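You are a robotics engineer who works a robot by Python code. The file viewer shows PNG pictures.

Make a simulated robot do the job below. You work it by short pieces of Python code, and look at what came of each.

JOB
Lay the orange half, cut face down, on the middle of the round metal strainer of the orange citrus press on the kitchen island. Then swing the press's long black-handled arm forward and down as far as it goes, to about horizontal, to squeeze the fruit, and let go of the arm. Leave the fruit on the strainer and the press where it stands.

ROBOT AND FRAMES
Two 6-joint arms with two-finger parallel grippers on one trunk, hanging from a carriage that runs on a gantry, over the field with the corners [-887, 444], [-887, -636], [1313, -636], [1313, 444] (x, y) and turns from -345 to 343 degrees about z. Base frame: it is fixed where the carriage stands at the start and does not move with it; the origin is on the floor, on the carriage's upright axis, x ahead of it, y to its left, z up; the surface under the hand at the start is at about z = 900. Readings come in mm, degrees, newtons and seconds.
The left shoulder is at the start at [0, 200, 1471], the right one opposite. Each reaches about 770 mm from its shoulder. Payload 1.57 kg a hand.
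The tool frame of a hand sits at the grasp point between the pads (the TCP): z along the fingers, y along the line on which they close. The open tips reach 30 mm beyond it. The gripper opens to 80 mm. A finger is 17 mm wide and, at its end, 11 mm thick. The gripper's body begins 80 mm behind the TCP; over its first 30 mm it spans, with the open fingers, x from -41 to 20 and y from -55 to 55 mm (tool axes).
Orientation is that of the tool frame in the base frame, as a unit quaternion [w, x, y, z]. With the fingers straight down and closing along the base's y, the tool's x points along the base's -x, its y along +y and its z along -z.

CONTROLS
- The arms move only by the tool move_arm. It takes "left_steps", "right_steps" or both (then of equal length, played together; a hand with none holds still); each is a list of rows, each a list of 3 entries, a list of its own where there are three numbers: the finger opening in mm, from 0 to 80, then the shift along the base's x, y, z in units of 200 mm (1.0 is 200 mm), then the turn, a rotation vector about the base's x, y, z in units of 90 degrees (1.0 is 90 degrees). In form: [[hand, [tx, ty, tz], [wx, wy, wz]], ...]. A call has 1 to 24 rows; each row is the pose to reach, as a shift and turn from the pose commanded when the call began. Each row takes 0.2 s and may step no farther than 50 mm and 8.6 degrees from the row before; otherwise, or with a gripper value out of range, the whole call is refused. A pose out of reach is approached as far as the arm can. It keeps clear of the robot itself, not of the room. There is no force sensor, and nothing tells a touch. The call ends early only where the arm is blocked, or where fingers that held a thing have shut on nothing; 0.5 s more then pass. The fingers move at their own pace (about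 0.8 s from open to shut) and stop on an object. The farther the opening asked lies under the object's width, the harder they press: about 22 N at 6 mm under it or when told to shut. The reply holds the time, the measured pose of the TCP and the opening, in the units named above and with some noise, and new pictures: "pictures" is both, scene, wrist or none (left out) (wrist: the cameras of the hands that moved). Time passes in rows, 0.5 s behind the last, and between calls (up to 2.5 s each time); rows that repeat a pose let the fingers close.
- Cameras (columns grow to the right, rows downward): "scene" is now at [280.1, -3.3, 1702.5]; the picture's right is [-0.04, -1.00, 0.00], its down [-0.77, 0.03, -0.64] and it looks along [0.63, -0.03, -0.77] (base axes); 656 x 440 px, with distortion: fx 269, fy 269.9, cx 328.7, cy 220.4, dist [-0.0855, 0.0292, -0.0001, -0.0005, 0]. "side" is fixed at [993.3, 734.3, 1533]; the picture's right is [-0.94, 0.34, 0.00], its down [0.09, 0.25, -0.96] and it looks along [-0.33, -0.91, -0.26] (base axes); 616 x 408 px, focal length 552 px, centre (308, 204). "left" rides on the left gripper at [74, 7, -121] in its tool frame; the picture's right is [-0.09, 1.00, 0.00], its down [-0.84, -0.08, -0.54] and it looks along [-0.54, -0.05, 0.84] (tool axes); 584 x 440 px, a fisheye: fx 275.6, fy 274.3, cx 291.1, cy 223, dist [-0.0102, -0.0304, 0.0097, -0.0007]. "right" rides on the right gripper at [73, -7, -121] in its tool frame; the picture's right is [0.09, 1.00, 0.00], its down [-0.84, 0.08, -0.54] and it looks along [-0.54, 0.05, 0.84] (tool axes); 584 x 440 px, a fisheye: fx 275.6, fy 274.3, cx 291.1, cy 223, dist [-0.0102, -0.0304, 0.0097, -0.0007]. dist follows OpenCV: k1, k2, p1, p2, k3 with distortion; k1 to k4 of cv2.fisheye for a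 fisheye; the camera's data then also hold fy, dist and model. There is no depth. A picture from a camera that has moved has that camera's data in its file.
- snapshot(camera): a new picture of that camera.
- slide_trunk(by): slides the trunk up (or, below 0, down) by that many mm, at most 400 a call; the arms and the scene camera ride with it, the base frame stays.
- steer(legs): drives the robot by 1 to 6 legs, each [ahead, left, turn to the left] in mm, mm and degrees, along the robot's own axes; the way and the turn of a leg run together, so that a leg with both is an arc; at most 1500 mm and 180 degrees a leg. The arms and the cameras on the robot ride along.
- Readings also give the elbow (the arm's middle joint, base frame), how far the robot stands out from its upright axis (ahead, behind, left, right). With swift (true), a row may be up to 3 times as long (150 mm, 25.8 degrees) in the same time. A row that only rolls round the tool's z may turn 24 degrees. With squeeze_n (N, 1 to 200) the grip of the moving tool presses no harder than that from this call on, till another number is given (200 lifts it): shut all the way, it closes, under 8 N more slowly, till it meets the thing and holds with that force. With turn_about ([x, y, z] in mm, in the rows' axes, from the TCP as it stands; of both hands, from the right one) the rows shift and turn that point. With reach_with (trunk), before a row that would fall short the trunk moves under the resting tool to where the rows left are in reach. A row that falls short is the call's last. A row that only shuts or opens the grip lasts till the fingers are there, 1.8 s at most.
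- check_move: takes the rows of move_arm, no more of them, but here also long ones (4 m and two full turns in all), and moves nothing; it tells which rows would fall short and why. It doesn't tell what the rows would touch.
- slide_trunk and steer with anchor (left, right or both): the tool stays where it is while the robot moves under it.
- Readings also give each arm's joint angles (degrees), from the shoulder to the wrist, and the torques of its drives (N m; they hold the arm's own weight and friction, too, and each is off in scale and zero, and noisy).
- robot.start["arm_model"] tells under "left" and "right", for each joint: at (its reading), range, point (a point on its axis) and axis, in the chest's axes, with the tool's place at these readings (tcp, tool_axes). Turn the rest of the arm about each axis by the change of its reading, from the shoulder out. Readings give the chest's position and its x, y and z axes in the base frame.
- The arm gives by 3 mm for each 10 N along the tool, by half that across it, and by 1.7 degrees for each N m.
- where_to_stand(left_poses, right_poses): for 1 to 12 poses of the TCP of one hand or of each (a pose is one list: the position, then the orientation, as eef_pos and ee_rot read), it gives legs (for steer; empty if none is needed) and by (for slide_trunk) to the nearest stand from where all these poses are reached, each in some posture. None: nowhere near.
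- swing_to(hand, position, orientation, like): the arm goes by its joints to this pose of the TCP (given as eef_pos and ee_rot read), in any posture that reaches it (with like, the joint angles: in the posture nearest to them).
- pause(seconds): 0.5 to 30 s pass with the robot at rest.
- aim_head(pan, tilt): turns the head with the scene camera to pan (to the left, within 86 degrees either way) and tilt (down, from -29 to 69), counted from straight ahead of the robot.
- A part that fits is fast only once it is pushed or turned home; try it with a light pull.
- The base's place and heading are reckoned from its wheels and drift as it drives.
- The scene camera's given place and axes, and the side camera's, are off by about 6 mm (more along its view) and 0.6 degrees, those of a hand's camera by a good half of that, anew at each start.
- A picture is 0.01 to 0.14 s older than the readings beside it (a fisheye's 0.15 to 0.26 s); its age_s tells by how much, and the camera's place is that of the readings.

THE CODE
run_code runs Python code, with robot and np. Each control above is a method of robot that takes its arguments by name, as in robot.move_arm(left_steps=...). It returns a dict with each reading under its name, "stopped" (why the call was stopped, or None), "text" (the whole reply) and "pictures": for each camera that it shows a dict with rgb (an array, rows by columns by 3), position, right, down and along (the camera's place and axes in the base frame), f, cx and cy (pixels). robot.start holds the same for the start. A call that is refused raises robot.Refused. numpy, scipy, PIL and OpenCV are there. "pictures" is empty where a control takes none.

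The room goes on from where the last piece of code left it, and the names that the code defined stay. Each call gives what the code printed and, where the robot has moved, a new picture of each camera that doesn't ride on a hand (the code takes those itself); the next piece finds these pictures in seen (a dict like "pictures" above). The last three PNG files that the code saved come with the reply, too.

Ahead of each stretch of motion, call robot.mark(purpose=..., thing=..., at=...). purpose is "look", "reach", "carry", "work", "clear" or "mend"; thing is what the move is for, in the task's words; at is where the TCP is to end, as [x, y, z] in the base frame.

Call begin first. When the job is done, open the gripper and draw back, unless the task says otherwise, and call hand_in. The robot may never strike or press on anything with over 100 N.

Request:
begin()

```text
The code runs in /workdir/runs/start0.
clock: 0.0
left_eef_pos: [520.4, 199.4, 1120.4]
left_ee_rot: [0.48, 0.0, 0.877, 0.0]
left_opening: 80.0
left_joint angles: [0.0, 12.9, 0.0, 99.5, 0.0, -55.0, 0.0]
left_joint torques: [-0.21, 8.68, 0.18, 4.52, -0.08, 0.9, 0.04]
left_elbow: [101.2, 199.7, 1184.1]
right_eef_pos: [519.0, -199.8, 1120.2]
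right_ee_rot: [0.48, 0.0, 0.877, 0.0]
right_opening: 80.2
right_joint angles: [0.0, 12.8, 0.0, 99.6, 0.0, -55.0, 0.0]
right_joint torques: [-0.13, 7.69, 0.73, 5.55, 0.03, 0.86, -0.14]
right_elbow: [101.8, -198.5, 1183.2]
trunk travel left (down, up): [-550.0, 86.0]
robot x, y, heading: [-0.8, -1.9, -0.3]
stands out: [550.0, 94.0, 263.0, 263.0]
chest position: [-0.2, 1.1, 1470.3]
chest axes: [[1.0, 0.0, 0.0], [0.0, 1.0, 0.0], [0.0, 0.0, 1.0]]
head pan, tilt: [-2.4, 50.6]
at 0 s; pictures: scene, side
```

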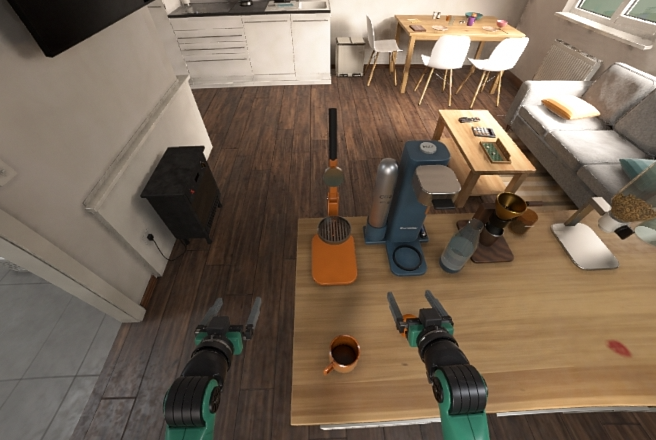

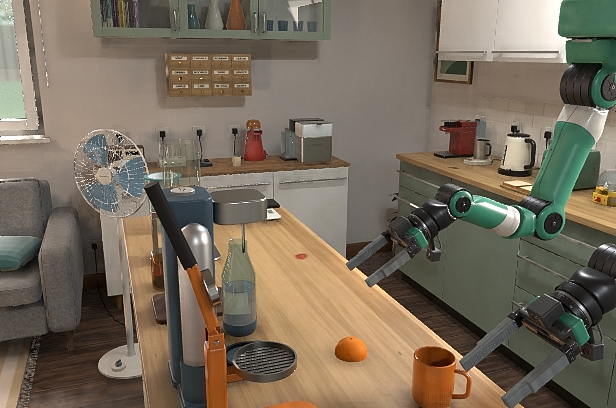

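```python
from PIL import Image
import cv2
print(robot.start.keys())
print(robot.start['arm_model'])
P={}
for c in ['scene','side','left','right']:
    r=robot.snapshot(camera=c)
    p=r['pictures'][c]; P[c]=p
    print(c,{k:v for k,v in p.items() if k!='rgb'})
def save(p,name,crop=None,s=2):
    im=Image.fromarray(p['rgb'] if isinstance(p,dict) else p)
    if crop: im=im.crop(crop)
    im=im.resize((int(im.width*s),int(im.height*s)),Image.BICUBIC); im.save(name)
save(P['left'],'l.png');save(P['right'],'r.png');save(P['scene'],'s.png',(270,90,470,390),4)
```

```text
dict_keys(['stopped', 'text', 'clock', 'left_eef_pos', 'left_ee_rot', 'left_opening', 'left_joint angles', 'left_joint torques', 'left_elbow', 'right_eef_pos', 'right_ee_rot', 'right_opening', 'right_joint angles', 'right_joint torques', 'right_elbow', 'trunk travel left (down, up)', 'robot x, y, heading', 'stands out', 'chest position', 'chest axes', 'head pan, tilt', 'pictures', 'arm_model'])
{'left': {'at': [0.0, 12.87, 0.0, 99.52, 0.0, -55.0, -0.01], 'range': [[-107.0, 107.0], [-66.0, 124.0], [0.0, 0.0], [2.0, 147.0], [-164.0, 164.0], [-55.0, 115.0], [-172.0, 172.0]], 'point': [[0.0, 199.6, 95.2], [0.0, 199.6, 0.0], [20.2, 199.6, -88.6], [100.0, 199.6, -287.8], [182.3, 199.6, -290.1], [330.1, 199.6, -229.2], [389.1, 199.6, -266.9]], 'axis': [[0.0, 0.0, 1.0], [0.0, -1.0, 0.0], [0.0, 0.0, 0.0], [0.0, -1.0, 0.0], [-0.9247, 0.0, -0.3808], [0.0, -1.0, 0.0], [-0.8423, 0.0, 0.539]], 'slides': [False, False, False, False, False, False, False], 'tcp': [519.7, 199.6, -350.5], 'tool_axes': [[-0.539, 0.0001, -0.8423], [0.0, 1.0, 0.0], [0.8423, 0.0, -0.539]]}, 'right': {'at': [0.0, 12.85, 0.0, 99.62, -0.01, -55.0, 0.02], 'range': [[-107.0, 107.0], [-66.0, 124.0], [0.0, 0.0], [2.0, 147.0], [-164.0, 164.0], [-55.0, 115.0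], [-172.0, 172.0]], 'point': [[0.0, -199.6, 95.2], [0.0, -199.6, 0.0], [20.2, -199.6, -88.6], [99.9, -199.6, -287.9], [182.2, -199.6, -290.0], [330.0, -199.6, -228.9], [389.0, -199.6, -266.5]], 'axis': [[0.0, 0.0, -1.0], [0.0, -1.0, 0.0], [0.0, 0.0, 0.0], [0.0, -1.0, 0.0], [0.9241, 0.0, 0.3822], [-0.0001, -1.0, 0.0002], [0.8431, -0.0002, -0.5378]], 'slides': [False, False, False, False, False, False, False], 'tcp': [519.7, -199.6, -349.9], 'tool_axes': [[-0.5378, 0.0002, -0.8431], [0.0003, 1.0, 0.0], [0.8431, -0.0002, -0.5378]]}}
scene {'position': array([ 280.1,   -3.3, 1702.5]), 'right': array([-0.0414, -0.9991,  0.    ]), 'down': array([-0.7716,  0.032 , -0.6353]), 'along': array([ 0.6348, -0.0263, -0.7723]), 'f': 269.0, 'cx': 328.7, 'cy': 220.4, 'fy': 269.9, 'dist': array([-0.0855,  0.0292, -0.0001, -0.0005,  0.    ]), 'model': 'radial', 'age_s': 0.025}
side {'position': array([ 993.3,  734.3, 1533. ]), 'right': array([-0.9397,  0.342 ,  0.    ]), 'down': array([ 0.0905,  0.2487, -0.9643]), 'along': array([-0.3298, -0.9062, -0.2647]), 'f': 551.9, 'cx': 308.0, 'cy': 204.0, 'age_s': 0.023}
left {'position': array([ 378.1,  207.3, 1123.5]), 'right': array([0.0489, 0.9958, 0.0774]), 'down': array([-0.0059, -0.0772,  0.997 ]), 'along': array([ 0.9988, -0.0491,  0.002 ]), 'f': 275.6, 'cx': 291.1, 'cy': 223.0, 'fy': 274.3, 'dist': array([-0.0102, -0.0304,  0.0097, -0.0007]), 'model': 'fisheye', 'age_s': 0.249}
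right {'position': array([ 378.1, -206.7, 1122.3]), 'right': array([-0.0486,  0.9959, -0.0766]), 'down': array([-0.0078,  0.0763,  0.9971]), 'along': array([0.9988, 0.0491, 0.0041]), 'f': 275.6, 'cx': 291.1, 'cy': 223.0, 'fy': 274.3, 'dist': array([-0.0102, -0.0304,  0.0097, -0.0007]), 'model': 'fisheye', 'age_s': 0.237}
at 0 s; pictures: l.png, r.png, s.png
```

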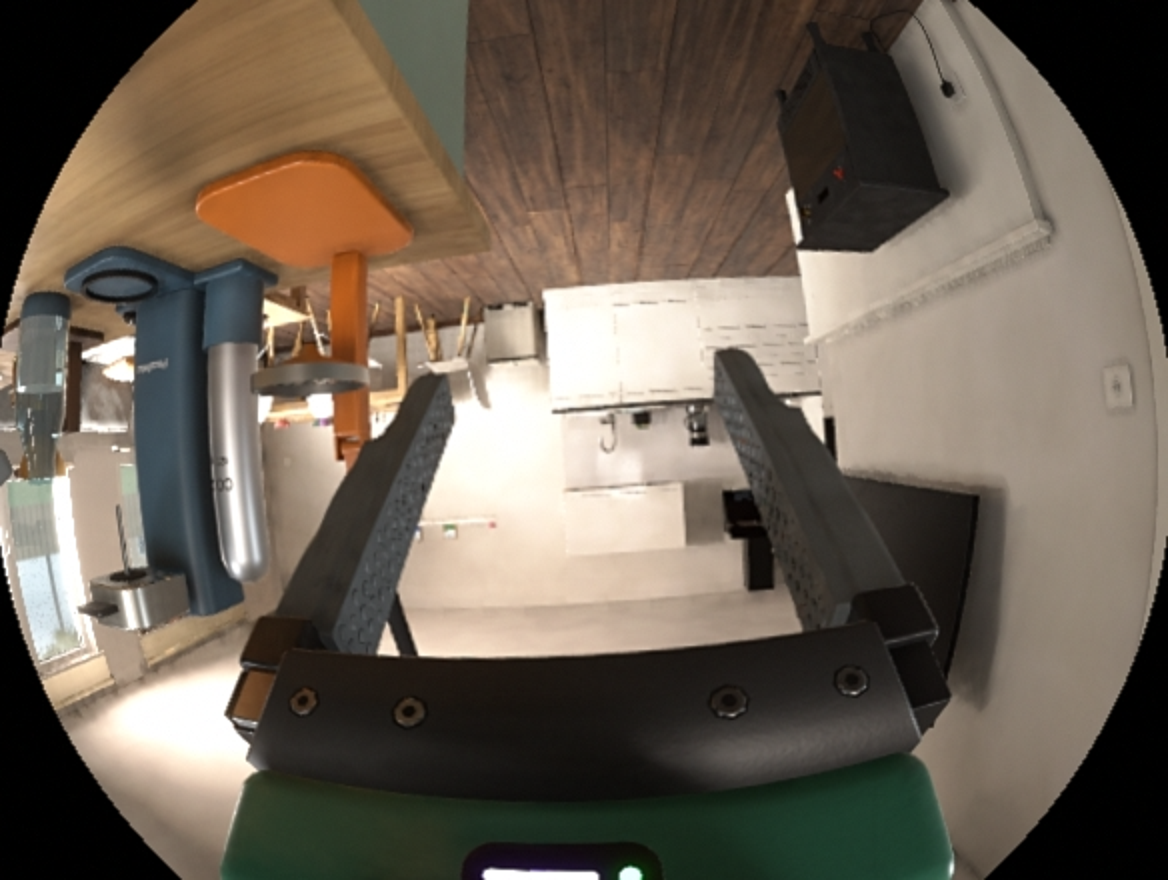

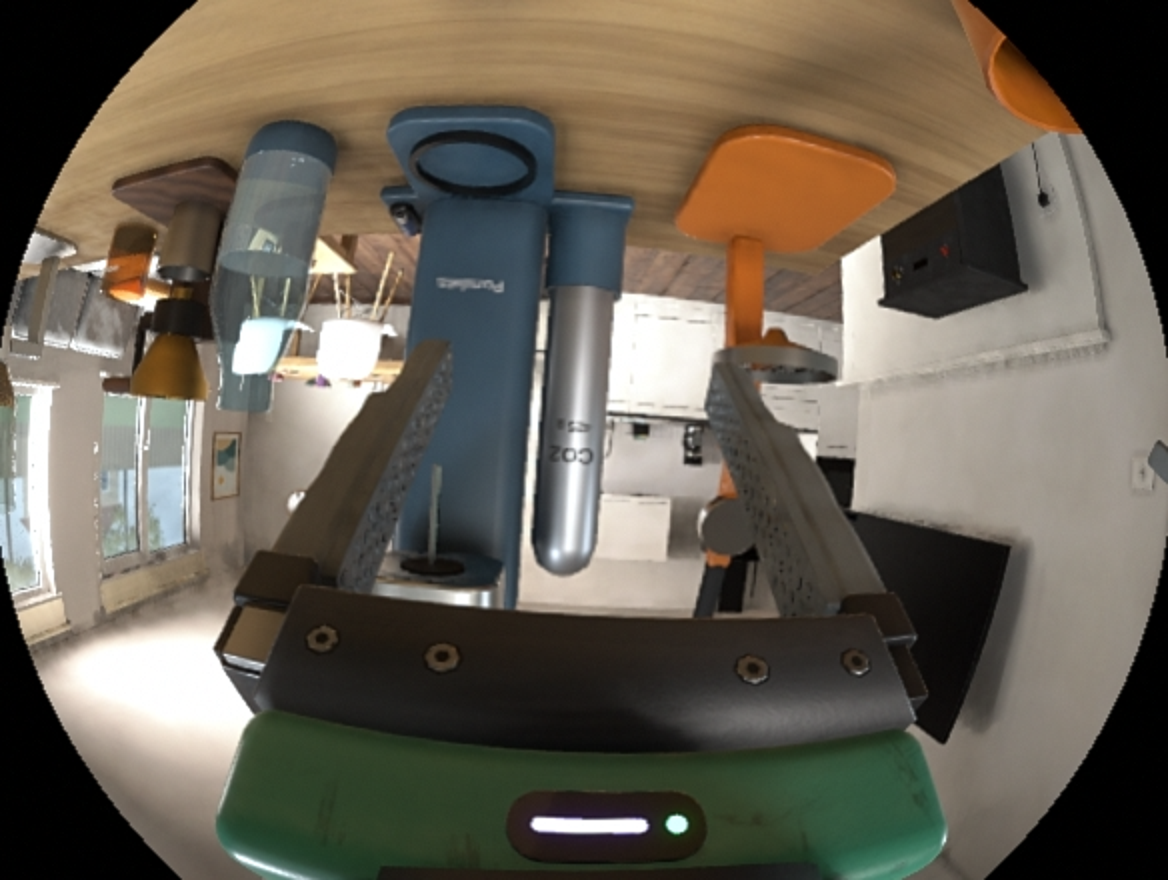

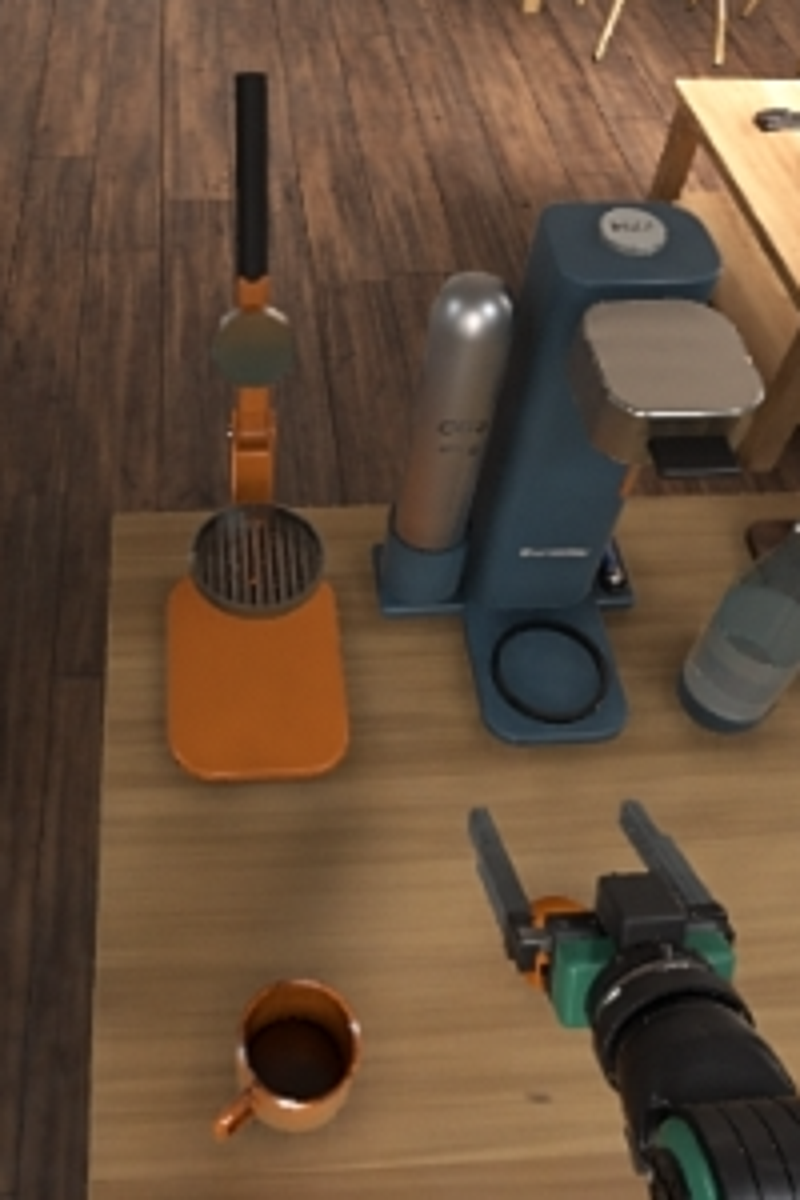

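```python
from scipy.spatial.transform import Rotation as Rot
def ray(p,u,v):
    fx=p['f'];fy=p.get('fy',fx)
    K=np.array([[fx,0,p['cx']],[0,fy,p['cy']],[0,0,1.]])
    pt=np.array([[[u,v]]],float)
    m=p.get('model')
    if m=='fisheye': x,y=cv2.fisheye.undistortPoints(pt,K,np.array(p['dist'],float))[0,0]
    elif m=='radial': x,y=cv2.undistortPointsIter(pt,K,np.array(p['dist'],float),None,None,(3,100,1e-9))[0,0]
    else: x,y=(u-p['cx'])/fx,(v-p['cy'])/fy
    d=x*np.array(p['right'])+y*np.array(p['down'])+np.array(p['along'])
    return np.array(p['position'],float),d/np.linalg.norm(d)
def proj(p,X):
    X=np.atleast_2d(np.array(X,float))-p['position']
    c=np.stack([X@p['right'],X@p['down'],X@p['along']],1)
    fx=p['f'];fy=p.get('fy',fx);m=p.get('model')
    if m=='fisheye':
        r=np.hypot(c[:,0],c[:,1]);th=np.arctan2(r,c[:,2]);k=p['dist']
        td=th*(1+k[0]*th**2+k[1]*th**4+k[2]*th**6+k[3]*th**8)
        x=td*c[:,0]/r;y=td*c[:,1]/r
    else:
        x=c[:,0]/c[:,2];y=c[:,1]/c[:,2]
        if m=='radial':
            k1,k2,p1,p2,k3=p['dist'];r2=x*x+y*y;g=1+k1*r2+k2*r2**2+k3*r2**3
            x,y=x*g+2*p1*x*y+p2*(r2+2*x*x),y*g+p1*(r2+2*y*y)+2*p2*x*y
    return np.stack([fx*x+p['cx'],fy*y+p['cy']],1)
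def onz(p,u,v,z):
    o,d=ray(p,u,v);return o+d*(z-o[2])/d[2]
def ony(p,u,v,y):
    o,d=ray(p,u,v);return o+d*(y-o[1])/d[1]
def tri(*obs):
    A=np.zeros((3,3));b=np.zeros(3);rs=[ray(*o) for o in obs]
    for o,d in rs:
        M=np.eye(3)-np.outer(d,d);A+=M;b+=M@o
    X=np.linalg.solve(A,b)
    return X.round(1),[round(float(np.linalg.norm(np.cross(X-o,d))),1) for o,d in rs]
np.set_printoptions(suppress=True,precision=2)
def avg(c,n=6):
    ps=[robot.snapshot(camera=c)['pictures'][c] for i in range(n)]
    p=dict(ps[0]);p['rgb']=np.mean([q['rgb'] for q in ps],0).astype(np.uint8)
    for k in ['position','right','down','along']: p[k]=np.mean([q[k] for q in ps],0)
    return p
for c in ['scene','side']: P[c]=avg(c,4)
save(P['side'],'a.png',(120,168,320,408),5)
save(P['side'],'b.png',(300,308,480,408),6)
save(P['scene'],'s.png',(300,95,380,255),8)
```

```text
at 0 s; pictures: a.png, b.png, s.png
```

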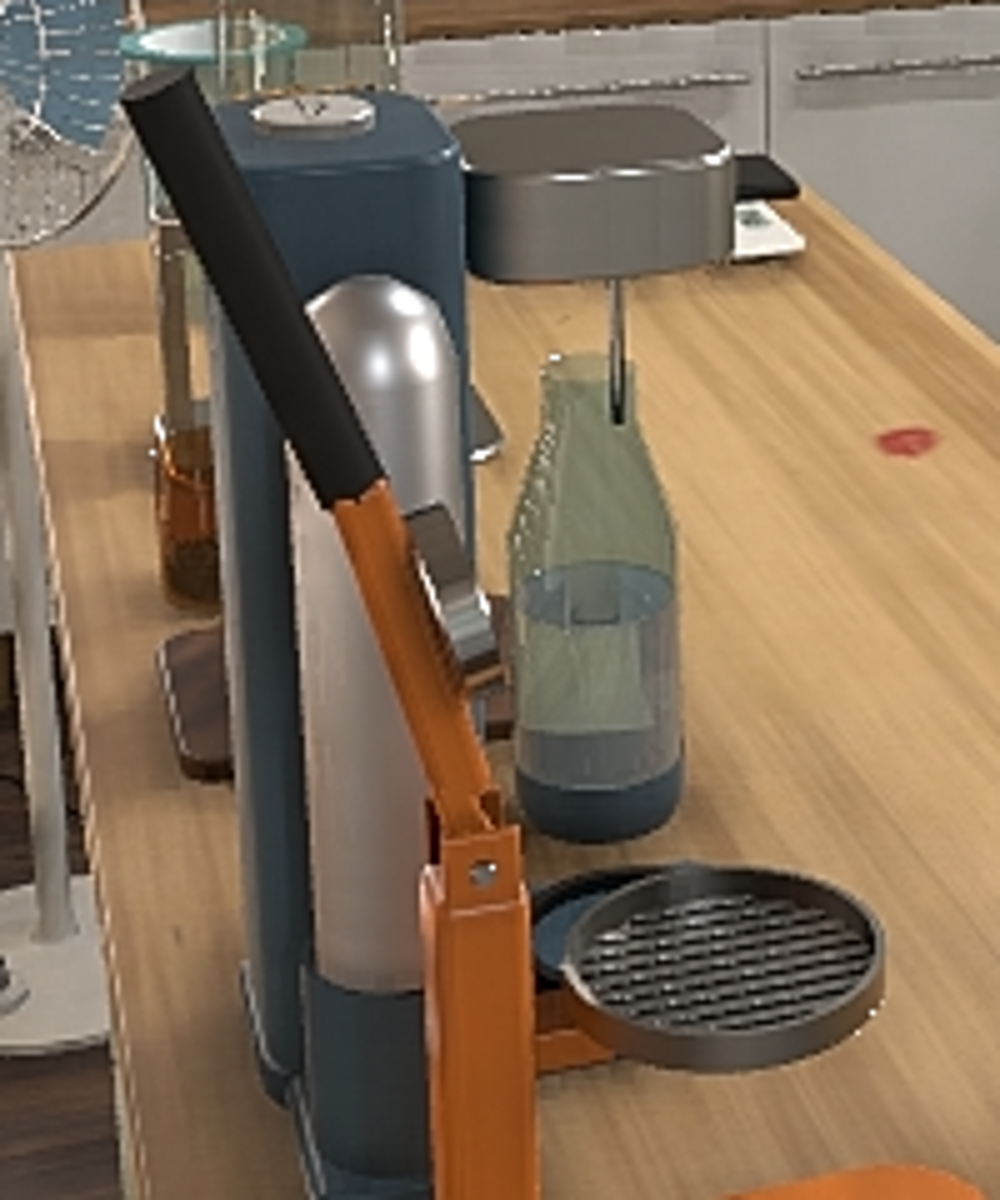

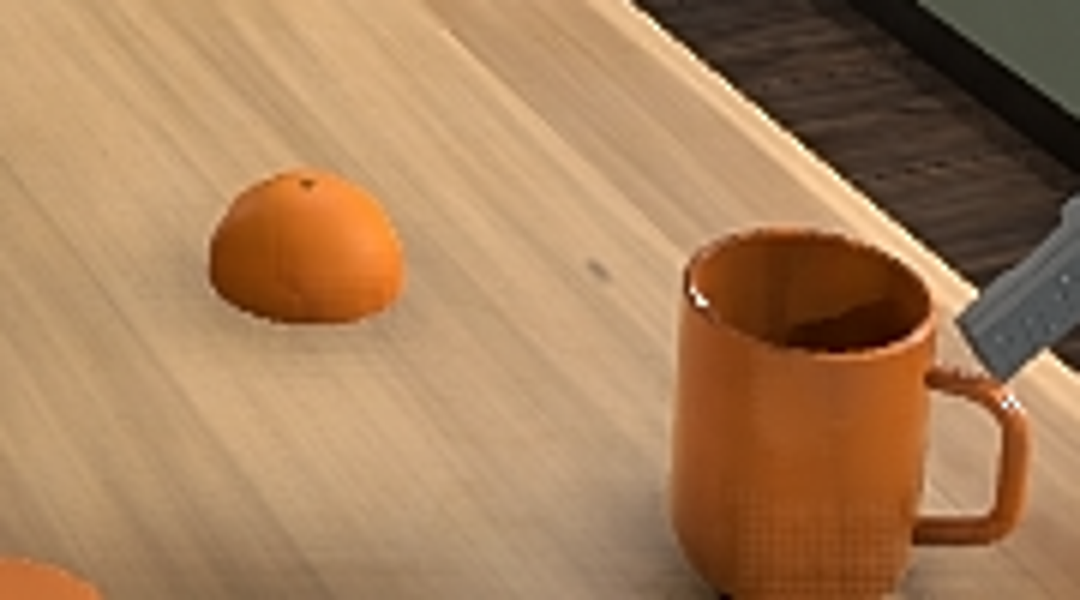

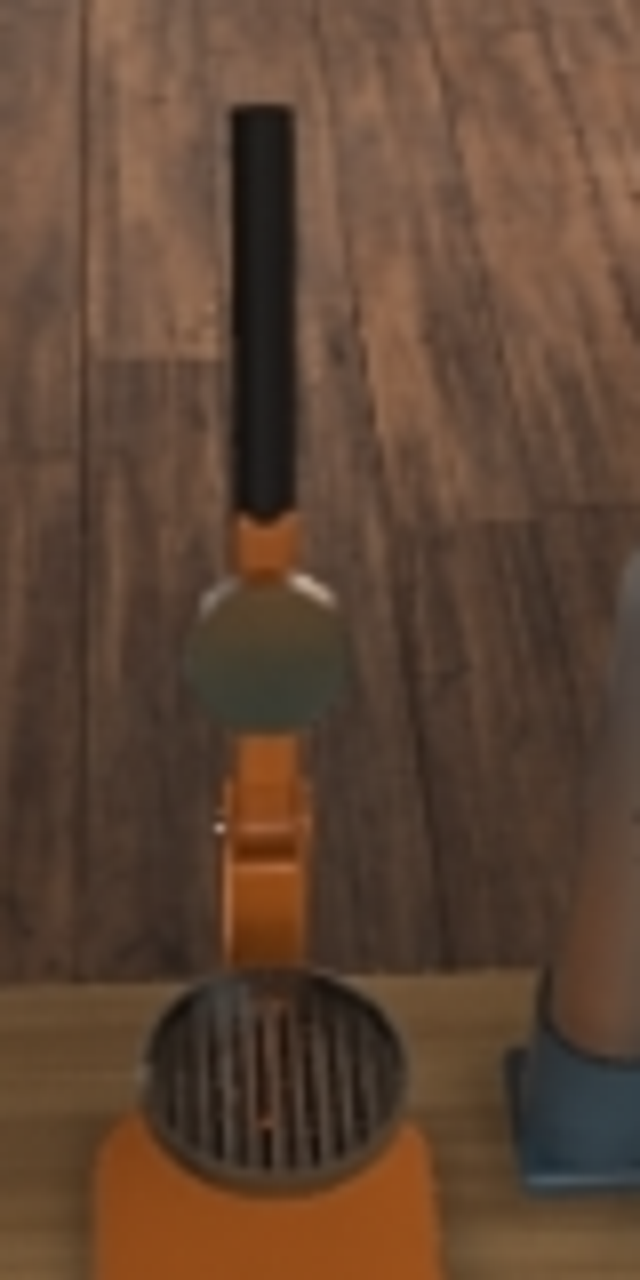

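```python
S=P['scene'];D=P['side'];L=P['left'];Rr=P['right']
a=lambda x,y:(D,120+x/5,168+y/5)
b=lambda x,y:(D,300+x/6,308+y/6)
s=lambda x,y:(S,300+x/8,95+y/8)
s4=lambda x,y:(S,270+x/4,90+y/4)
l=lambda x,y:(L,x/2,y/2)
r_=lambda x,y:(Rr,x/2,y/2)
print('tip',tri(a(156,85),s(263,108)))
print('grip start',tri(a(358,492),s(266,512)))
print('pin left',tri(a(483,873),s(220,826)))
print('strainer top',tri(a(726,950),s(274,1072)))
print('strainer top',tri(a(726,950),s(274,1072),l(310,386),r_(775,371)))
print('strainer top',tri(l(310,386),r_(775,371)))
print('disc',tri(s(266,658),r_(728,527)))
print('mug rim',tri(b(808,290),s4(299,1043)))
print('knot',tri(b(598,268),s4(539,1098)))
print('stain',tri(a(906,441),(S,619,348)))
print('orange',tri(b(306,265),s4(560,940)))
print('orange',onz(*b(306,268),900),onz(*b(209,268),900),onz(*b(404,268),900),onz(*b(306,325),900))
for q in [(143,1072),(408,1072),(274,966),(274,1180)]: print(onz(*s(*q),1075))
for q in [(170,740),(347,735),(200,775),(320,772),(168,610),(337,605)]: print(onz(*s4(*q),912))
for q in [(113,515),(90,1190),(600,500)]: print(onz(*s4(*q),900))
print('co2 top',tri(a(380,278),s4(470,285),l(245,582),r_(562,575)))
print('soda head',tri(a(600,140),s4(668,355)))
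```

```text
tip (array([ 942.3,  -41.9, 1354.6]), [0.9, 0.9])
grip start (array([ 894.1,  -41.7, 1227.6]), [0.2, 0.2])
pin left (array([ 863.9,  -24.8, 1103.5]), [2.4, 2.4])
strainer top (array([ 783.2,  -42.2, 1051.1]), [2.1, 2.1])
strainer top (array([ 784.2,  -39.2, 1053.7]), [1.6, 4.6, 4.3, 0.7])
strainer top (array([ 788.2,  -37.8, 1054.2]), [1.8, 1.8])
disc (array([ 862. ,  -41.7, 1188.4]), [1.4, 1.4])
mug rim (array([450.2, -52.8, 980.6]), [2.9, 2.9])
knot (array([ 426. , -222.5,  889.7]), [2.7, 2.7])
stain (array([ 429.5, -874.9,  885.3]), [2.4, 2.4])
orange (array([ 530.7, -257.9,  893.6]), [0.3, 0.3])
orange [ 536.3  -246.43  900.  ] [ 569.52 -258.52  900.  ] [ 502.73 -234.22  900.  ] [ 552.14 -211.34  900.  ]
[ 764.55    8.52 1075.  ]
[ 760.5   -88.94 1075.  ]
[ 813.55  -42.42 1075.  ]
[ 714.54  -37.03 1075.  ]
[701.63  32.28 912.  ]
[ 700.03 -112.94  912.  ]
[669.43   8.43 912.  ]
[667.95 -87.81 912.  ]
[830.65  33.52 912.  ]
[ 829.75 -117.68  912.  ]
[952.89  87.25 900.  ]
[380.49  87.09 900.  ]
[ 952.34 -393.78  900.  ]
co2 top (array([ 861.6, -191.5, 1243.3]), [3.6, 3.7, 2.0, 1.9])
soda head (array([ 761.8, -290.2, 1263.5]), [0.4, 0.4])
at 0 s; pictures: none, as the robot has not moved
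```

```python
from scipy.optimize import least_squares
AM=robot.start['arm_model']
def fk(h,q,stand):
    m=AM[h];R=np.eye(3);t=np.zeros(3);pts=[]
    for i in range(7):
        ax=np.array(m['axis'][i]);p=np.array(m['point'][i]);pts.append(R@p+t)
        if np.linalg.norm(ax)<.5: continue
        Ri=Rot.from_rotvec(ax/np.linalg.norm(ax)*np.radians(q[i]-m['at'][i])).as_matrix()
        t=t+R@(p-Ri@p);R=R@Ri
    Rb=Rot.from_euler('z',stand[2],degrees=True).as_matrix();tb=np.array([stand[0],stand[1],stand[3]])
    return Rb@(R@np.array(m['tcp'])+t)+tb, Rb@R@np.array(m['tool_axes']).T,[Rb@p+tb for p in pts]
idx=[0,1,3,4,5,6]
def ik(h,p,R,stand,q0):
    rg=np.array(AM[h]['range'])[idx]
    def full(x):
        q=np.zeros(7);q[idx]=x;return q
    def f(x):
        pp,RR,_=fk(h,full(x),stand)
        return np.r_[pp-p,200*Rot.from_matrix(RR@R.T).as_rotvec()]
    o=least_squares(f,np.clip(np.array(q0)[idx],rg[:,0]+.01,rg[:,1]-.01),bounds=(rg[:,0],rg[:,1]))
    return full(o.x).round(1),round(float(np.linalg.norm(o.fun)),1)
def ori(yaw,pitch):
    return (Rot.from_euler('z',yaw,degrees=True)*Rot.from_euler('y',90+pitch,degrees=True)).as_matrix()
H=np.array([864,-42,1103.5]); PY=0.0
def lever_pose(ang,rad,yaw,pitch,H_=None):
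    Hh=H if H_ is None else H_
    Rz=Rot.from_euler('z',PY,degrees=True).as_matrix()
    u=Rz@np.array([-np.cos(np.radians(ang)),0,np.sin(np.radians(ang))])
    z=ori(yaw,pitch)[:,2];x=-(u-(u@z)*z);x/=np.linalg.norm(x)
    return Hh+rad*u,np.stack([x,np.cross(z,x),z],1)
for st in [(300,60,-15,1552),(310,90,-20,1552)]:
    print(st)
    q0=robot.start['right_joint angles']
    print('left rides to',fk('left',robot.start['left_joint angles'],st)[0])
    for f in [0,.25,.5,.75,1]:
        q0,e=ik('right',np.array([519,-200,1120]),ori(0,32.6),(st[0]*f,st[1]*f+40*f*(1-f),st[2]*f,st[3]),q0);print('anch',q0,e)
    for p,y,t in [((532,-253,928),-20,58),((560,-220,1050),-12,58),((680,-100,1110),0,58),((785,-40,1110),5,58),((785,-40,1080),5,58)]:
        q0,e=ik('right',np.array(p),ori(y,t),st,q0);print(p,q0,e)
    q0=[0,40,0,40,80,-40,-80]
    for ang,y,t in [(107,-58,5),(80,-60,5),(50,-62,5),(25,-64,5),(0,-65,5),(-8,-65,5)]:
        p,R=lever_pose(ang,210,y,t)
        c=[ik('left',p,R,st,q) for q in [q0,[0,40,0,40,-80,-40,80]]];q0,e=min(c,key=lambda x:x[1]);print(ang,p,q0,e)
```

```text
(300, 60, -15, 1552)
left rides to [ 853.81  118.25 1201.63]
anch [  0.1  11.4   0.   81.7   0.1 -35.7  -0.1] 0.0
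anch [  1.2  -0.4   0.   96.7   6.7 -39.1  -7.9] 0.0
anch [  4.1 -11.5   0.  107.8  15.1 -40.5 -17.9] 0.0
anch [ 10.4 -22.    0.  115.9  27.7 -41.8 -33.4] 0.0
anch [ 24.7 -31.5   0.  121.1  45.2 -49.3 -57.3] 0.0
(532, -253, 928) [  9.8  -8.3   0.   73.6   4.7 -33.5  -8. ] 0.0
(560, -220, 1050) [  2.4 -15.2   0.  106.5   3.3 -55.   -6.2] 17.6
(680, -100, 1110) [-20.6   2.    0.   96.3  -3.3 -55.    6.1] 45.8
(785, -40, 1110) [-26.1  32.1   0.   58.2  -3.9 -55.    7.2] 20.1
(785, -40, 1080) [-26.1  33.    0.   53.9  -4.  -55.    7.5] 0.8
107 [ 925.4   -42.   1304.32] [  2.   43.1   0.   47.9  82.  -45.4 -69.3] 0.0
80 [ 827.53  -42.   1310.31] [ -0.5  22.    0.   87.3  65.6 -50.1 -68.4] 0.0
50 [ 729.01  -42.   1264.37] [  -4.6    3.8    0.   102.    67.   -46.8 -100.4] 0.0
25 [ 673.68  -42.   1192.25] [  -7.7   -4.9    0.    94.4   83.   -41.5 -149.7] 0.0
0 [ 654.   -42.  1103.5] [ -8.8  -1.6   0.   67.8 -71.3  43.8 -31.8] 0.0
-8 [ 656.04  -42.   1074.27] [ -8.6   3.4   0.   53.  -62.7  47.9 -53. ] 0.0
(310, 90, -20, 1552)
left rides to [ 866.78   99.76 1201.63]
anch [  0.1  11.4   0.   81.7   0.1 -35.7  -0.1] 0.0
anch [  1.6   0.1   0.   96.1   8.8 -39.3 -10.4] 0.0
anch [  5.6 -10.1   0.  106.6  19.9 -41.8 -23.7] 0.0
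anch [ 14.  -19.    0.  113.9  34.3 -46.4 -41.8] 0.0
anch [ 27.3 -26.5   0.  118.1  47.9 -55.  -62. ] 5.0
(532, -253, 928) [ 12.8  -4.    0.   69.3  11.9 -34.5 -20.8] 0.0
(560, -220, 1050) [  5.  -11.9   0.  103.1   7.9 -55.  -15. ] 20.3
(680, -100, 1110) [-19.6   3.2   0.   95.1   0.3 -55.   -0.5] 45.1
(785, -40, 1110) [-26.3  32.4   0.   57.8  -0.9 -55.    1.6] 19.0
(785, -40, 1080) [-26.3  33.3   0.   53.6  -0.9 -54.9   1.6] 0.0
107 [ 925.4   -42.   1304.32] [  3.2  37.3   0.   59.   75.5 -42.6 -60.7] 0.0
80 [ 827.53  -42.   1310.31] [ -0.4  18.7   0.   92.6  60.5 -46.9 -63.2] 0.0
50 [ 729.01  -42.   1264.37] [ -6.4   1.1   0.  105.3  61.8 -41.2 -95.7] 0.0
25 [ 673.68  -42.   1192.25] [ -10.9   -7.2    0.    96.8   81.6  -33.3 -147.9] 0.0
0 [ 654.   -42.  1103.5] [-12.7  -3.9   0.   70.3 -64.3  36.2 -36.3] 0.0
-8 [ 656.04  -42.   1074.27] [-12.4   0.8   0.   56.3 -54.5  41.2 -57.8] 0.0
at 0 s; pictures: none, as the robot has not moved
```

```python
robot.mark(purpose='reach',thing='orange half',at=[519,-200,1120])
r=robot.slide_trunk(by=84,anchor='right');print(r['text'])
if not r['stopped']:
    r=robot.steer(legs=[[294,92,-15]],anchor='right');print(r['text'])
Q={c:avg(c,3) for c in ['scene','side','left','right']}
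save(Q['left'],'l.png');save(Q['right'],'r.png');save(Q['scene'],'s.png')
```

```text
clock: 1.8
left_eef_pos: [520.3, 199.2, 1203.3]
left_ee_rot: [0.48, 0.0, 0.877, 0.0]
left_opening: 80.0
left_joint angles: [0.0, 12.9, 0.0, 99.4, 0.0, -54.9, 0.0]
left_joint torques: [-0.17, 8.39, 0.15, 4.16, -0.05, 0.98, 0.03]
left_elbow: [103.5, 198.2, 1266.8]
right_eef_pos: [519.2, -200.0, 1119.7]
right_ee_rot: [0.48, 0.0, 0.877, 0.0]
right_opening: 80.2
right_joint angles: [0.0, 11.6, 0.0, 80.8, 0.0, -35.0, 0.0]
right_joint torques: [-0.22, 7.81, 0.71, 5.51, -0.01, 0.92, -0.1]
right_elbow: [94.7, -197.4, 1264.3]
trunk travel left (down, up): [-634.0, 2.0]
robot x, y, heading: [-0.8, -1.9, -0.3]
stands out: [550.0, 94.0, 263.0, 263.0]
chest position: [0.4, 1.0, 1554.3]
chest axes: [[1.0, 0.0, 0.0], [0.0, 1.0, 0.0], [0.0, 0.0, 1.0]]
head pan, tilt: [-2.4, 50.5]
clock: 8.7
left_eef_pos: [857.2, 111.5, 1204.5]
left_ee_rot: [0.476, 0.114, 0.87, -0.062]
left_opening: 80.0
left_joint angles: [0.0, 12.9, 0.0, 99.5, 0.0, -55.0, 0.0]
left_joint torques: [-0.38, 8.66, 0.15, 4.51, -0.08, 0.91, 0.06]
left_elbow: [452.2, 219.5, 1266.4]
right_eef_pos: [521.0, -199.4, 1120.6]
right_ee_rot: [0.48, -0.002, 0.877, 0.001]
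right_opening: 80.2
right_joint angles: [21.9, -32.6, 0.0, 121.2, 44.1, -46.8, -55.8]
right_joint torques: [-0.13, -0.68, 0.75, 5.19, 0.6, 0.43, -0.14]
right_elbow: [139.7, -58.8, 1283.1]
trunk travel left (down, up): [-634.0, 2.0]
robot x, y, heading: [301.7, 51.4, -14.8]
stands out: [550.0, 192.0, 263.0, 292.0]
chest position: [304.1, 53.1, 1554.7]
chest axes: [[0.9664, -0.2571, -0.0001], [0.2571, 0.9664, -0.0001], [0.0001, 0.0, 1.0]]
head pan, tilt: [-2.4, 50.6]
at 9 s; pictures: scene, side, l.png, r.png, s.png
```

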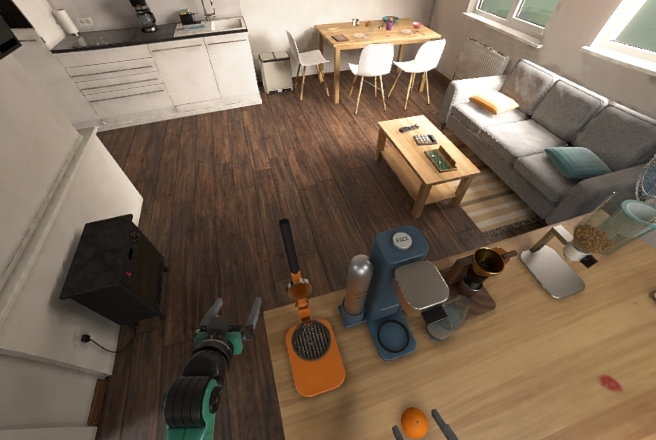

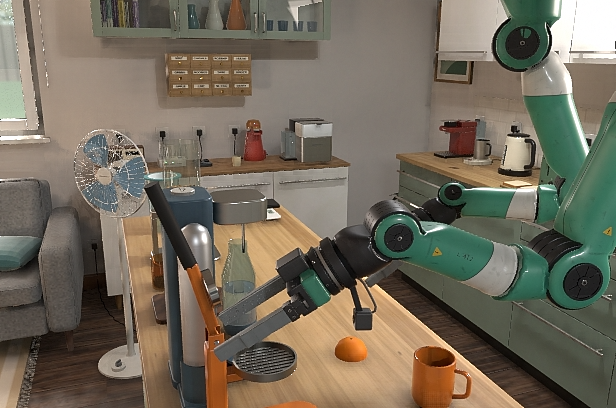

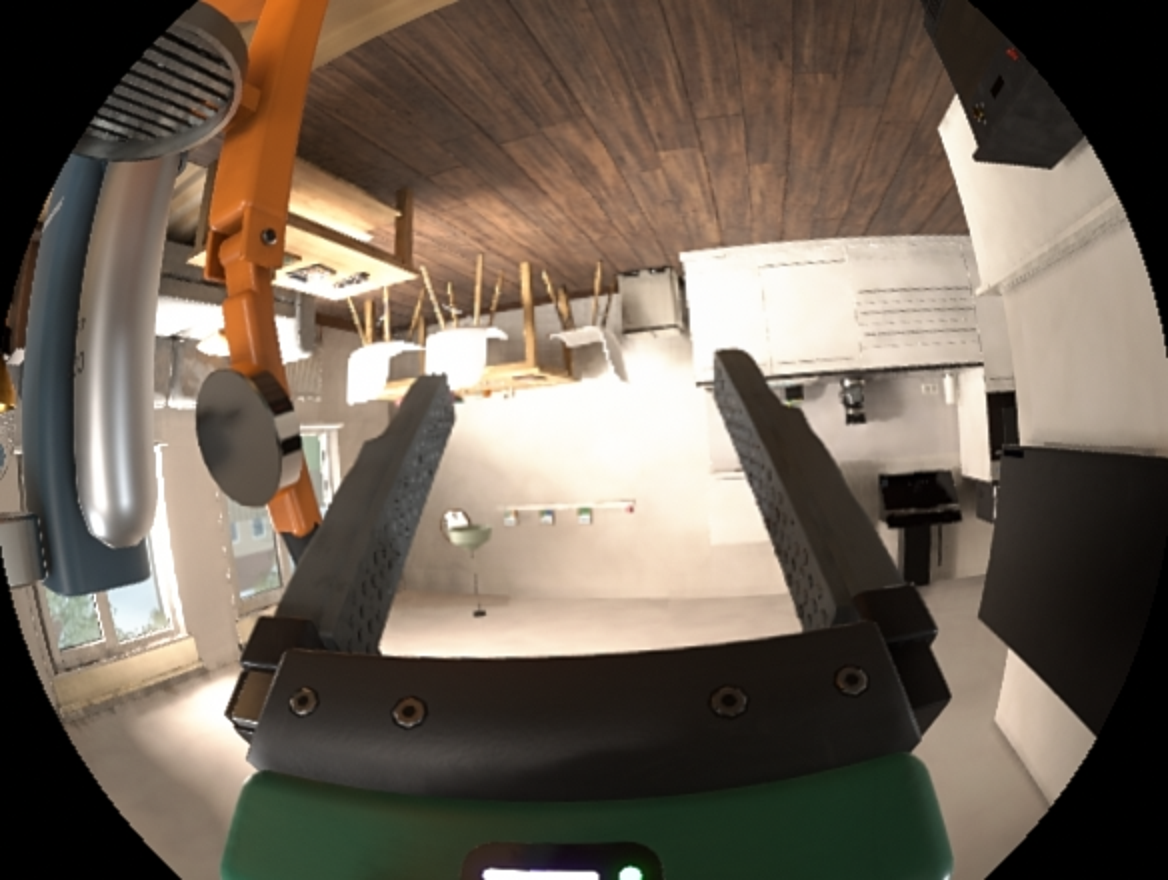

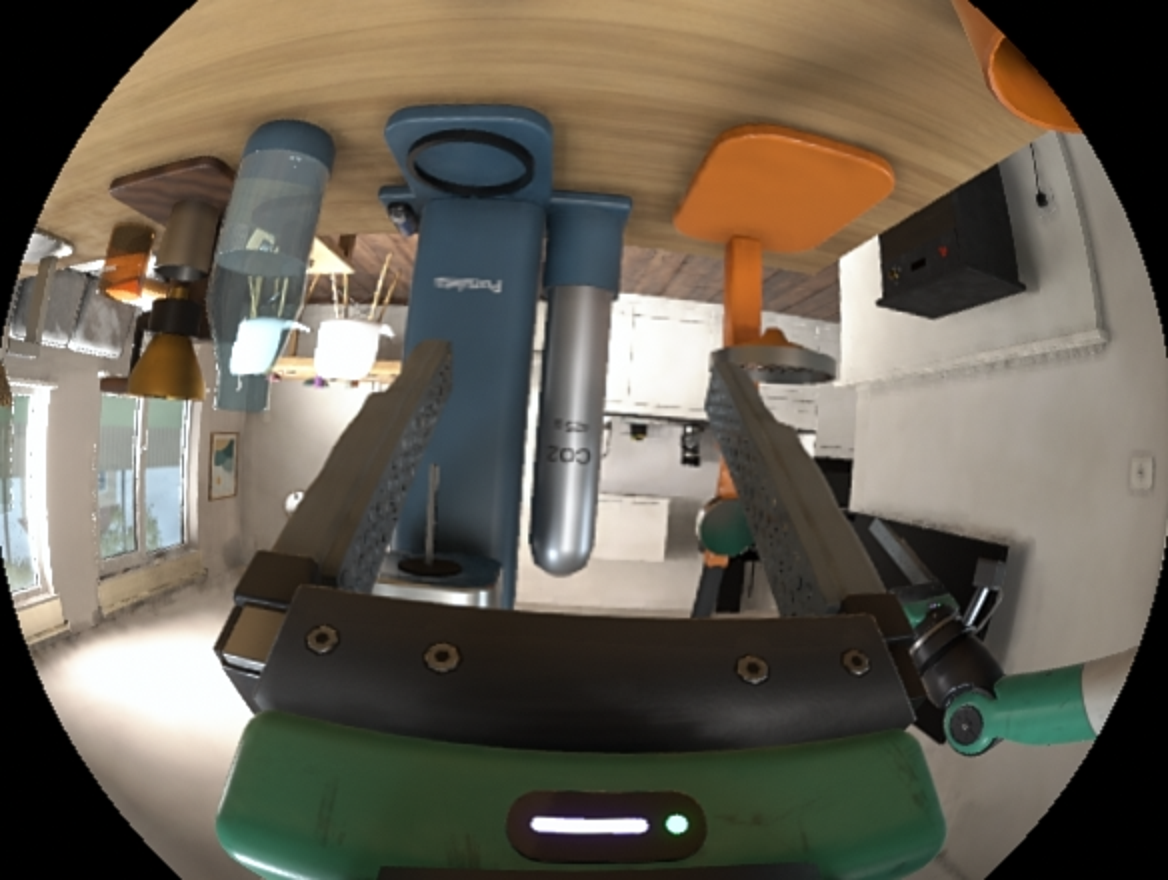

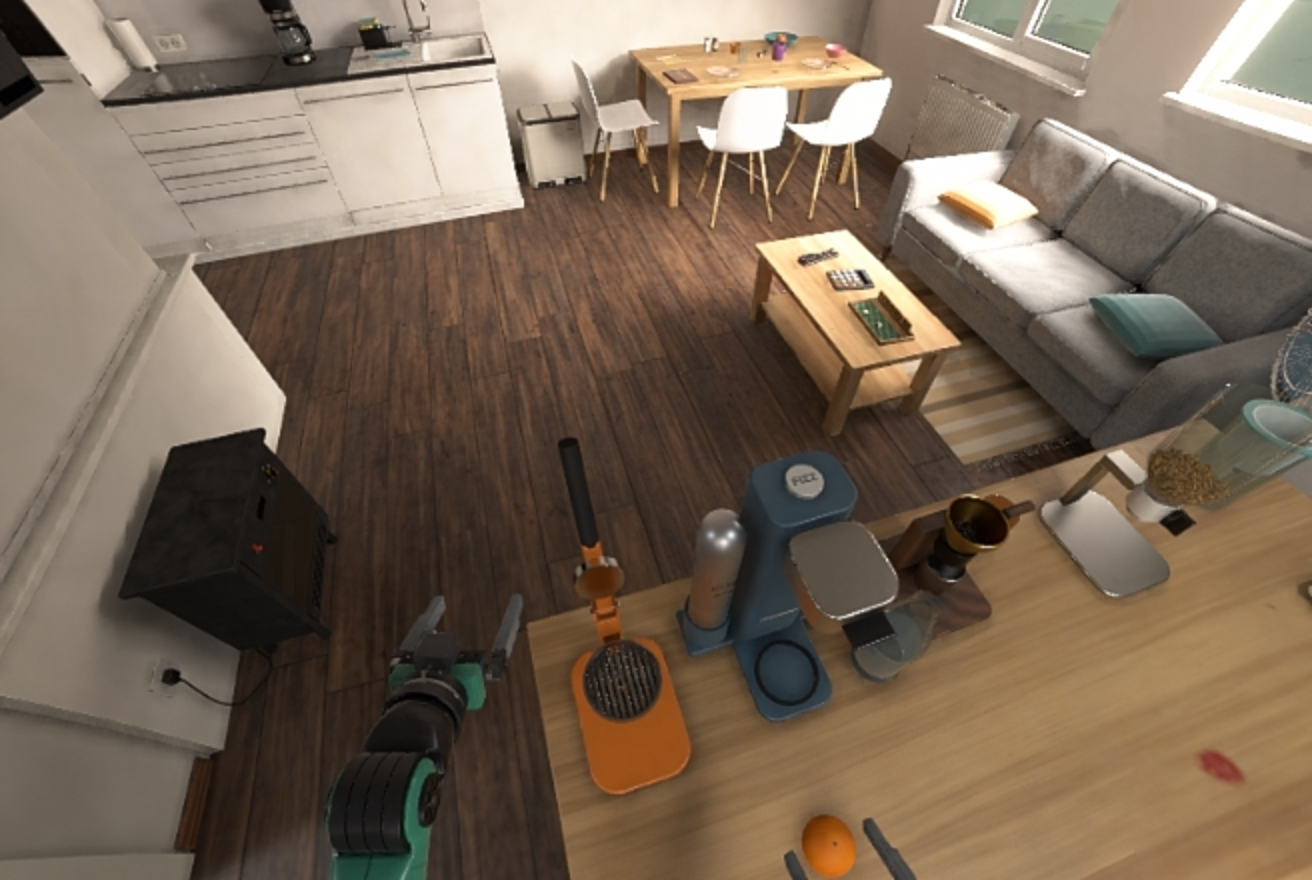

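```python
S2=Q['scene'];L2=Q['left'];R2=Q['right'];D2=Q['side'];r1=r
def pose(r,h):
    q=r[h+'_ee_rot'];return np.array(r[h+'_eef_pos'],float),Rot.from_quat([q[1],q[2],q[3],q[0]]).as_matrix()
def omask(p,box):
    x0,y0,x1,y1=box;im=p['rgb'][y0:y1,x0:x1].astype(float)
    return (im[...,0]-im[...,1])/(im[...,0]+1)
print(tri((S2,829/2,846/2),b(306,255)))
print('pin',tri(a(483,873),s(220,826),(L2,134,118)))
print('strainer',tri(a(726,950),s(274,1072),(S2,311,340.5),l(310,386),r_(775,371)))
def overlay(p,pts,crop,sc,name=None,lines=None):
    x0,y0,x1,y1=crop
    im=cv2.resize(p['rgb'][y0:y1,x0:x1],None,fx=sc,fy=sc,interpolation=cv2.INTER_CUBIC)
    if pts is not None and len(pts):
        for u,v in proj(p,pts): cv2.circle(im,(int((u-x0)*sc),int((v-y0)*sc)),2,(0,255,0),-1)
    if name: Image.fromarray(im).save(name)
    return im
def tips(r,h):
    p,R=pose(r,h);w=r[h+'_opening']/2
    return [p+R@np.array([x,sg*y,z]) for x in(-8.5,8.5) for sg in(-1,1) for y in (w,w+11) for z in (30,)]
i1=overlay(D,tips(robot.start,'right'),(335,240,415,300),7)
i2=overlay(D,tips(robot.start,'left'),(450,348,530,408),7)
i3=overlay(D2,tips(r1,'left'),(200,305,280,365),7)
i4=overlay(S2,tips(r1,'left'),(195,285,275,345),7)
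i5=overlay(S2,tips(r1,'right'),(380,380,460,440),7)
i6=overlay(S,tips(robot.start,'right'),(375,280,455,340),7)
Image.fromarray(np.vstack([np.hstack([i1,i2]),np.hstack([i3,i4]),np.hstack([i5,i6])])).save('a.png')
i1=overlay(R2,tips(r1,'right'),(170,150,410,240),5);i2=overlay(L2,tips(r1,'left'),(170,150,410,240),5)
Image.fromarray(np.vstack([i1,i2])).save('b.png')
```

```text
(array([ 526.4, -254.1,  898.3]), [5.8, 5.8])
pin (array([ 864.9,  -23.6, 1105.7]), [1.0, 4.4, 3.6])
strainer (array([ 781.3,  -38.7, 1053.9]), [4.4, 3.0, 6.1, 5.3, 1.7])
at 9 s; pictures: a.png, b.png
```

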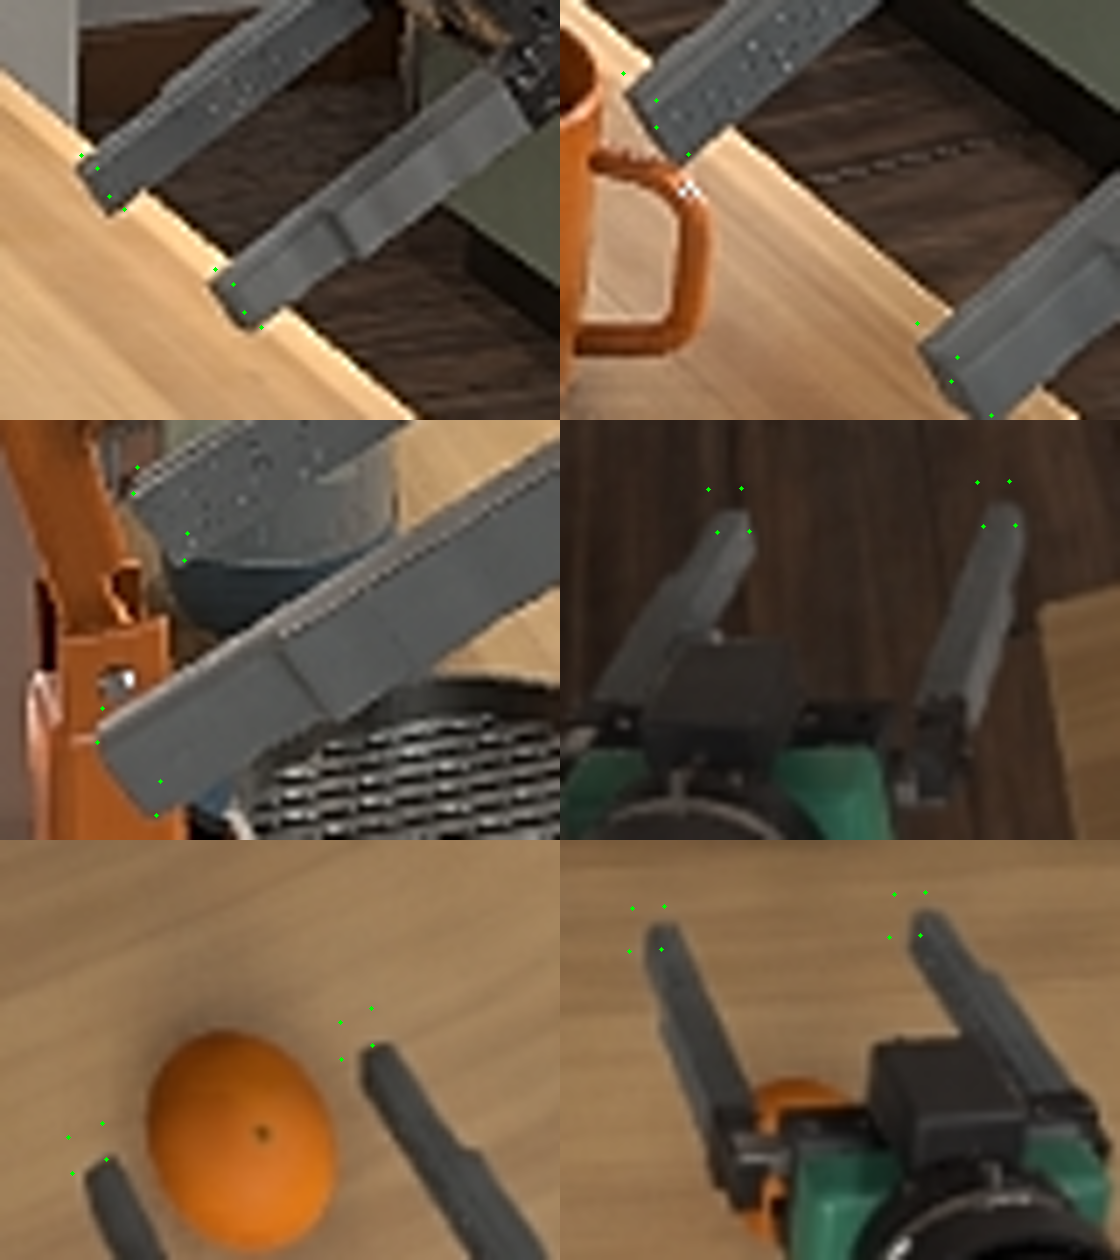

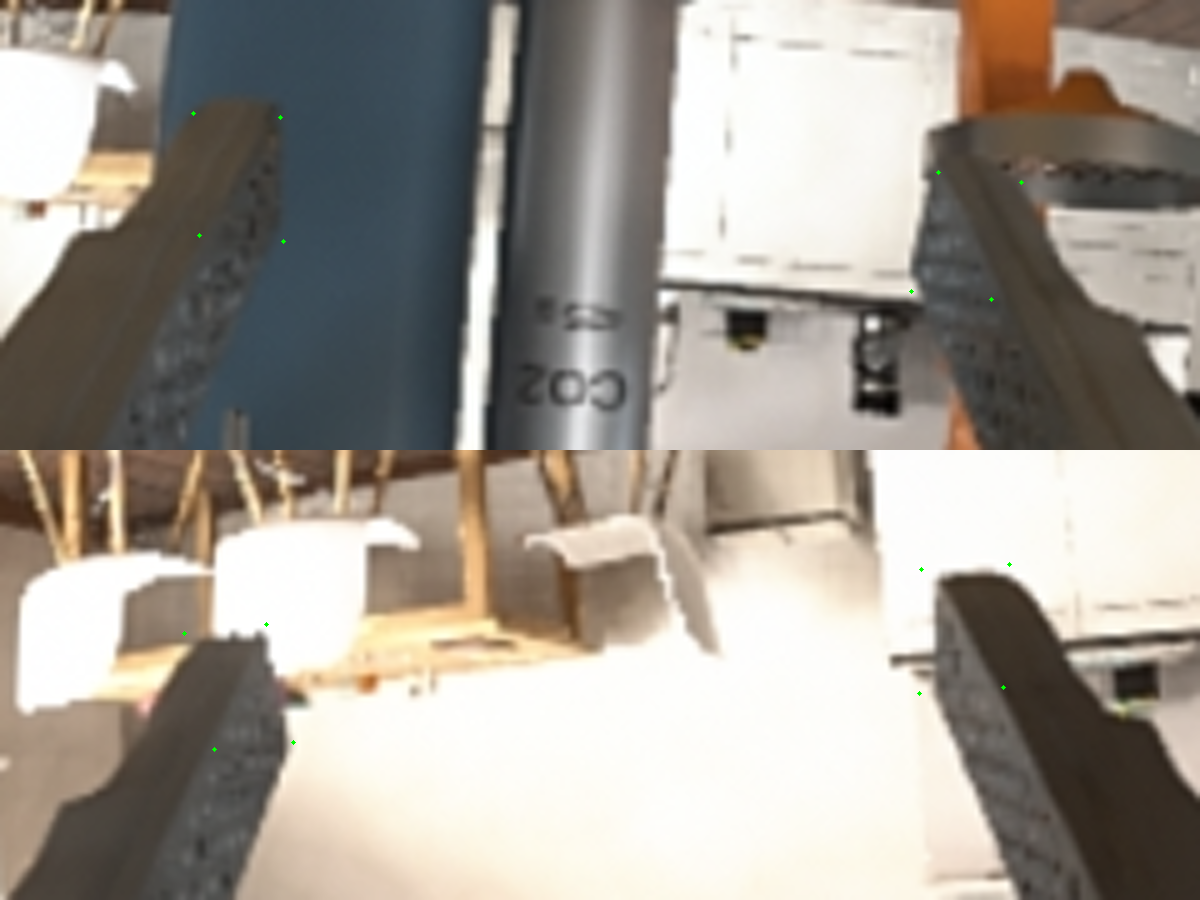

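```python
from scipy.spatial.transform import Slerp
CMD={h:pose(r1,h) for h in ['left','right']}
def rows(h,poses,op):
    p0,R0=CMD[h];ops=op if hasattr(op,'__len__') else [op]*len(poses)
    return [[float(o),((p-p0)/200).tolist(),(Rot.from_matrix(R@R0.T).as_rotvec(degrees=True)/90).tolist()] for (p,R),o in zip(poses,ops)]
def line(A,B,n,ease=.5):
    sl=Slerp([0,1],Rot.from_matrix([A[1],B[1]]));out=[]
    for i in range(1,n+1):
        t=i/n;t=min(1,(1-ease)*t+ease*t*t*(3-2*t));out.append((A[0]+(B[0]-A[0])*t,sl(t).as_matrix()))
    return out
def go(h,poses,op,**k):
    r=robot.move_arm(**{h+'_steps':rows(h,poses,op)},**k)
    CMD[h]=poses[-1] if not r['stopped'] else pose(r,h)
    p,R=pose(r,h)
    print('stopped',r['stopped'],'pos',p,'err',p-poses[-1][0],Rot.from_matrix(R@poses[-1][1].T).as_rotvec(degrees=True),'open',r[h+'_opening'],'q',r[h+'_joint angles'],'tq',r[h+'_joint torques'],'chest',r['chest position'])
    return r
Rg=ori(-20,54);CORNER=np.array([8.5,0,30])
pg=np.array([536,-247,903])-Rg@CORNER
pre=(pg-Rg[:,2]*50,Rg)
path=line(CMD['right'],pre,7)
print(robot.check_move(right_steps=rows('right',path,80))['text'])
robot.mark(purpose='reach',thing='orange half',at=pg.tolist())
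r2=go('right',path,80)
Q3={c:avg(c,3) for c in ['scene','side','right']}
save(Q3['right'],'r.png');overlay(Q3['side'],tips(r2,'right'),(310,290,430,380),8,'a.png');overlay(Q3['scene'],tips(r2,'right'),(380,380,460,440),8,'s.png')
```

```text
every row is in reach
stopped None pos [ 496.7 -231.6  974. ] err [-1.57  1.67  1.28] [-0.06 -0.09 -0.  ] open 80.2 q [6.0, -22.0, 0.0, 93.6, 0.9, -35.5, -1.5] tq [0.35, 0.93, 0.67, 4.56, -0.02, 0.56, -0.17] chest [304.2, 53.1, 1554.7]
at 11 s; pictures: scene, side, r.png, a.png, s.png
```

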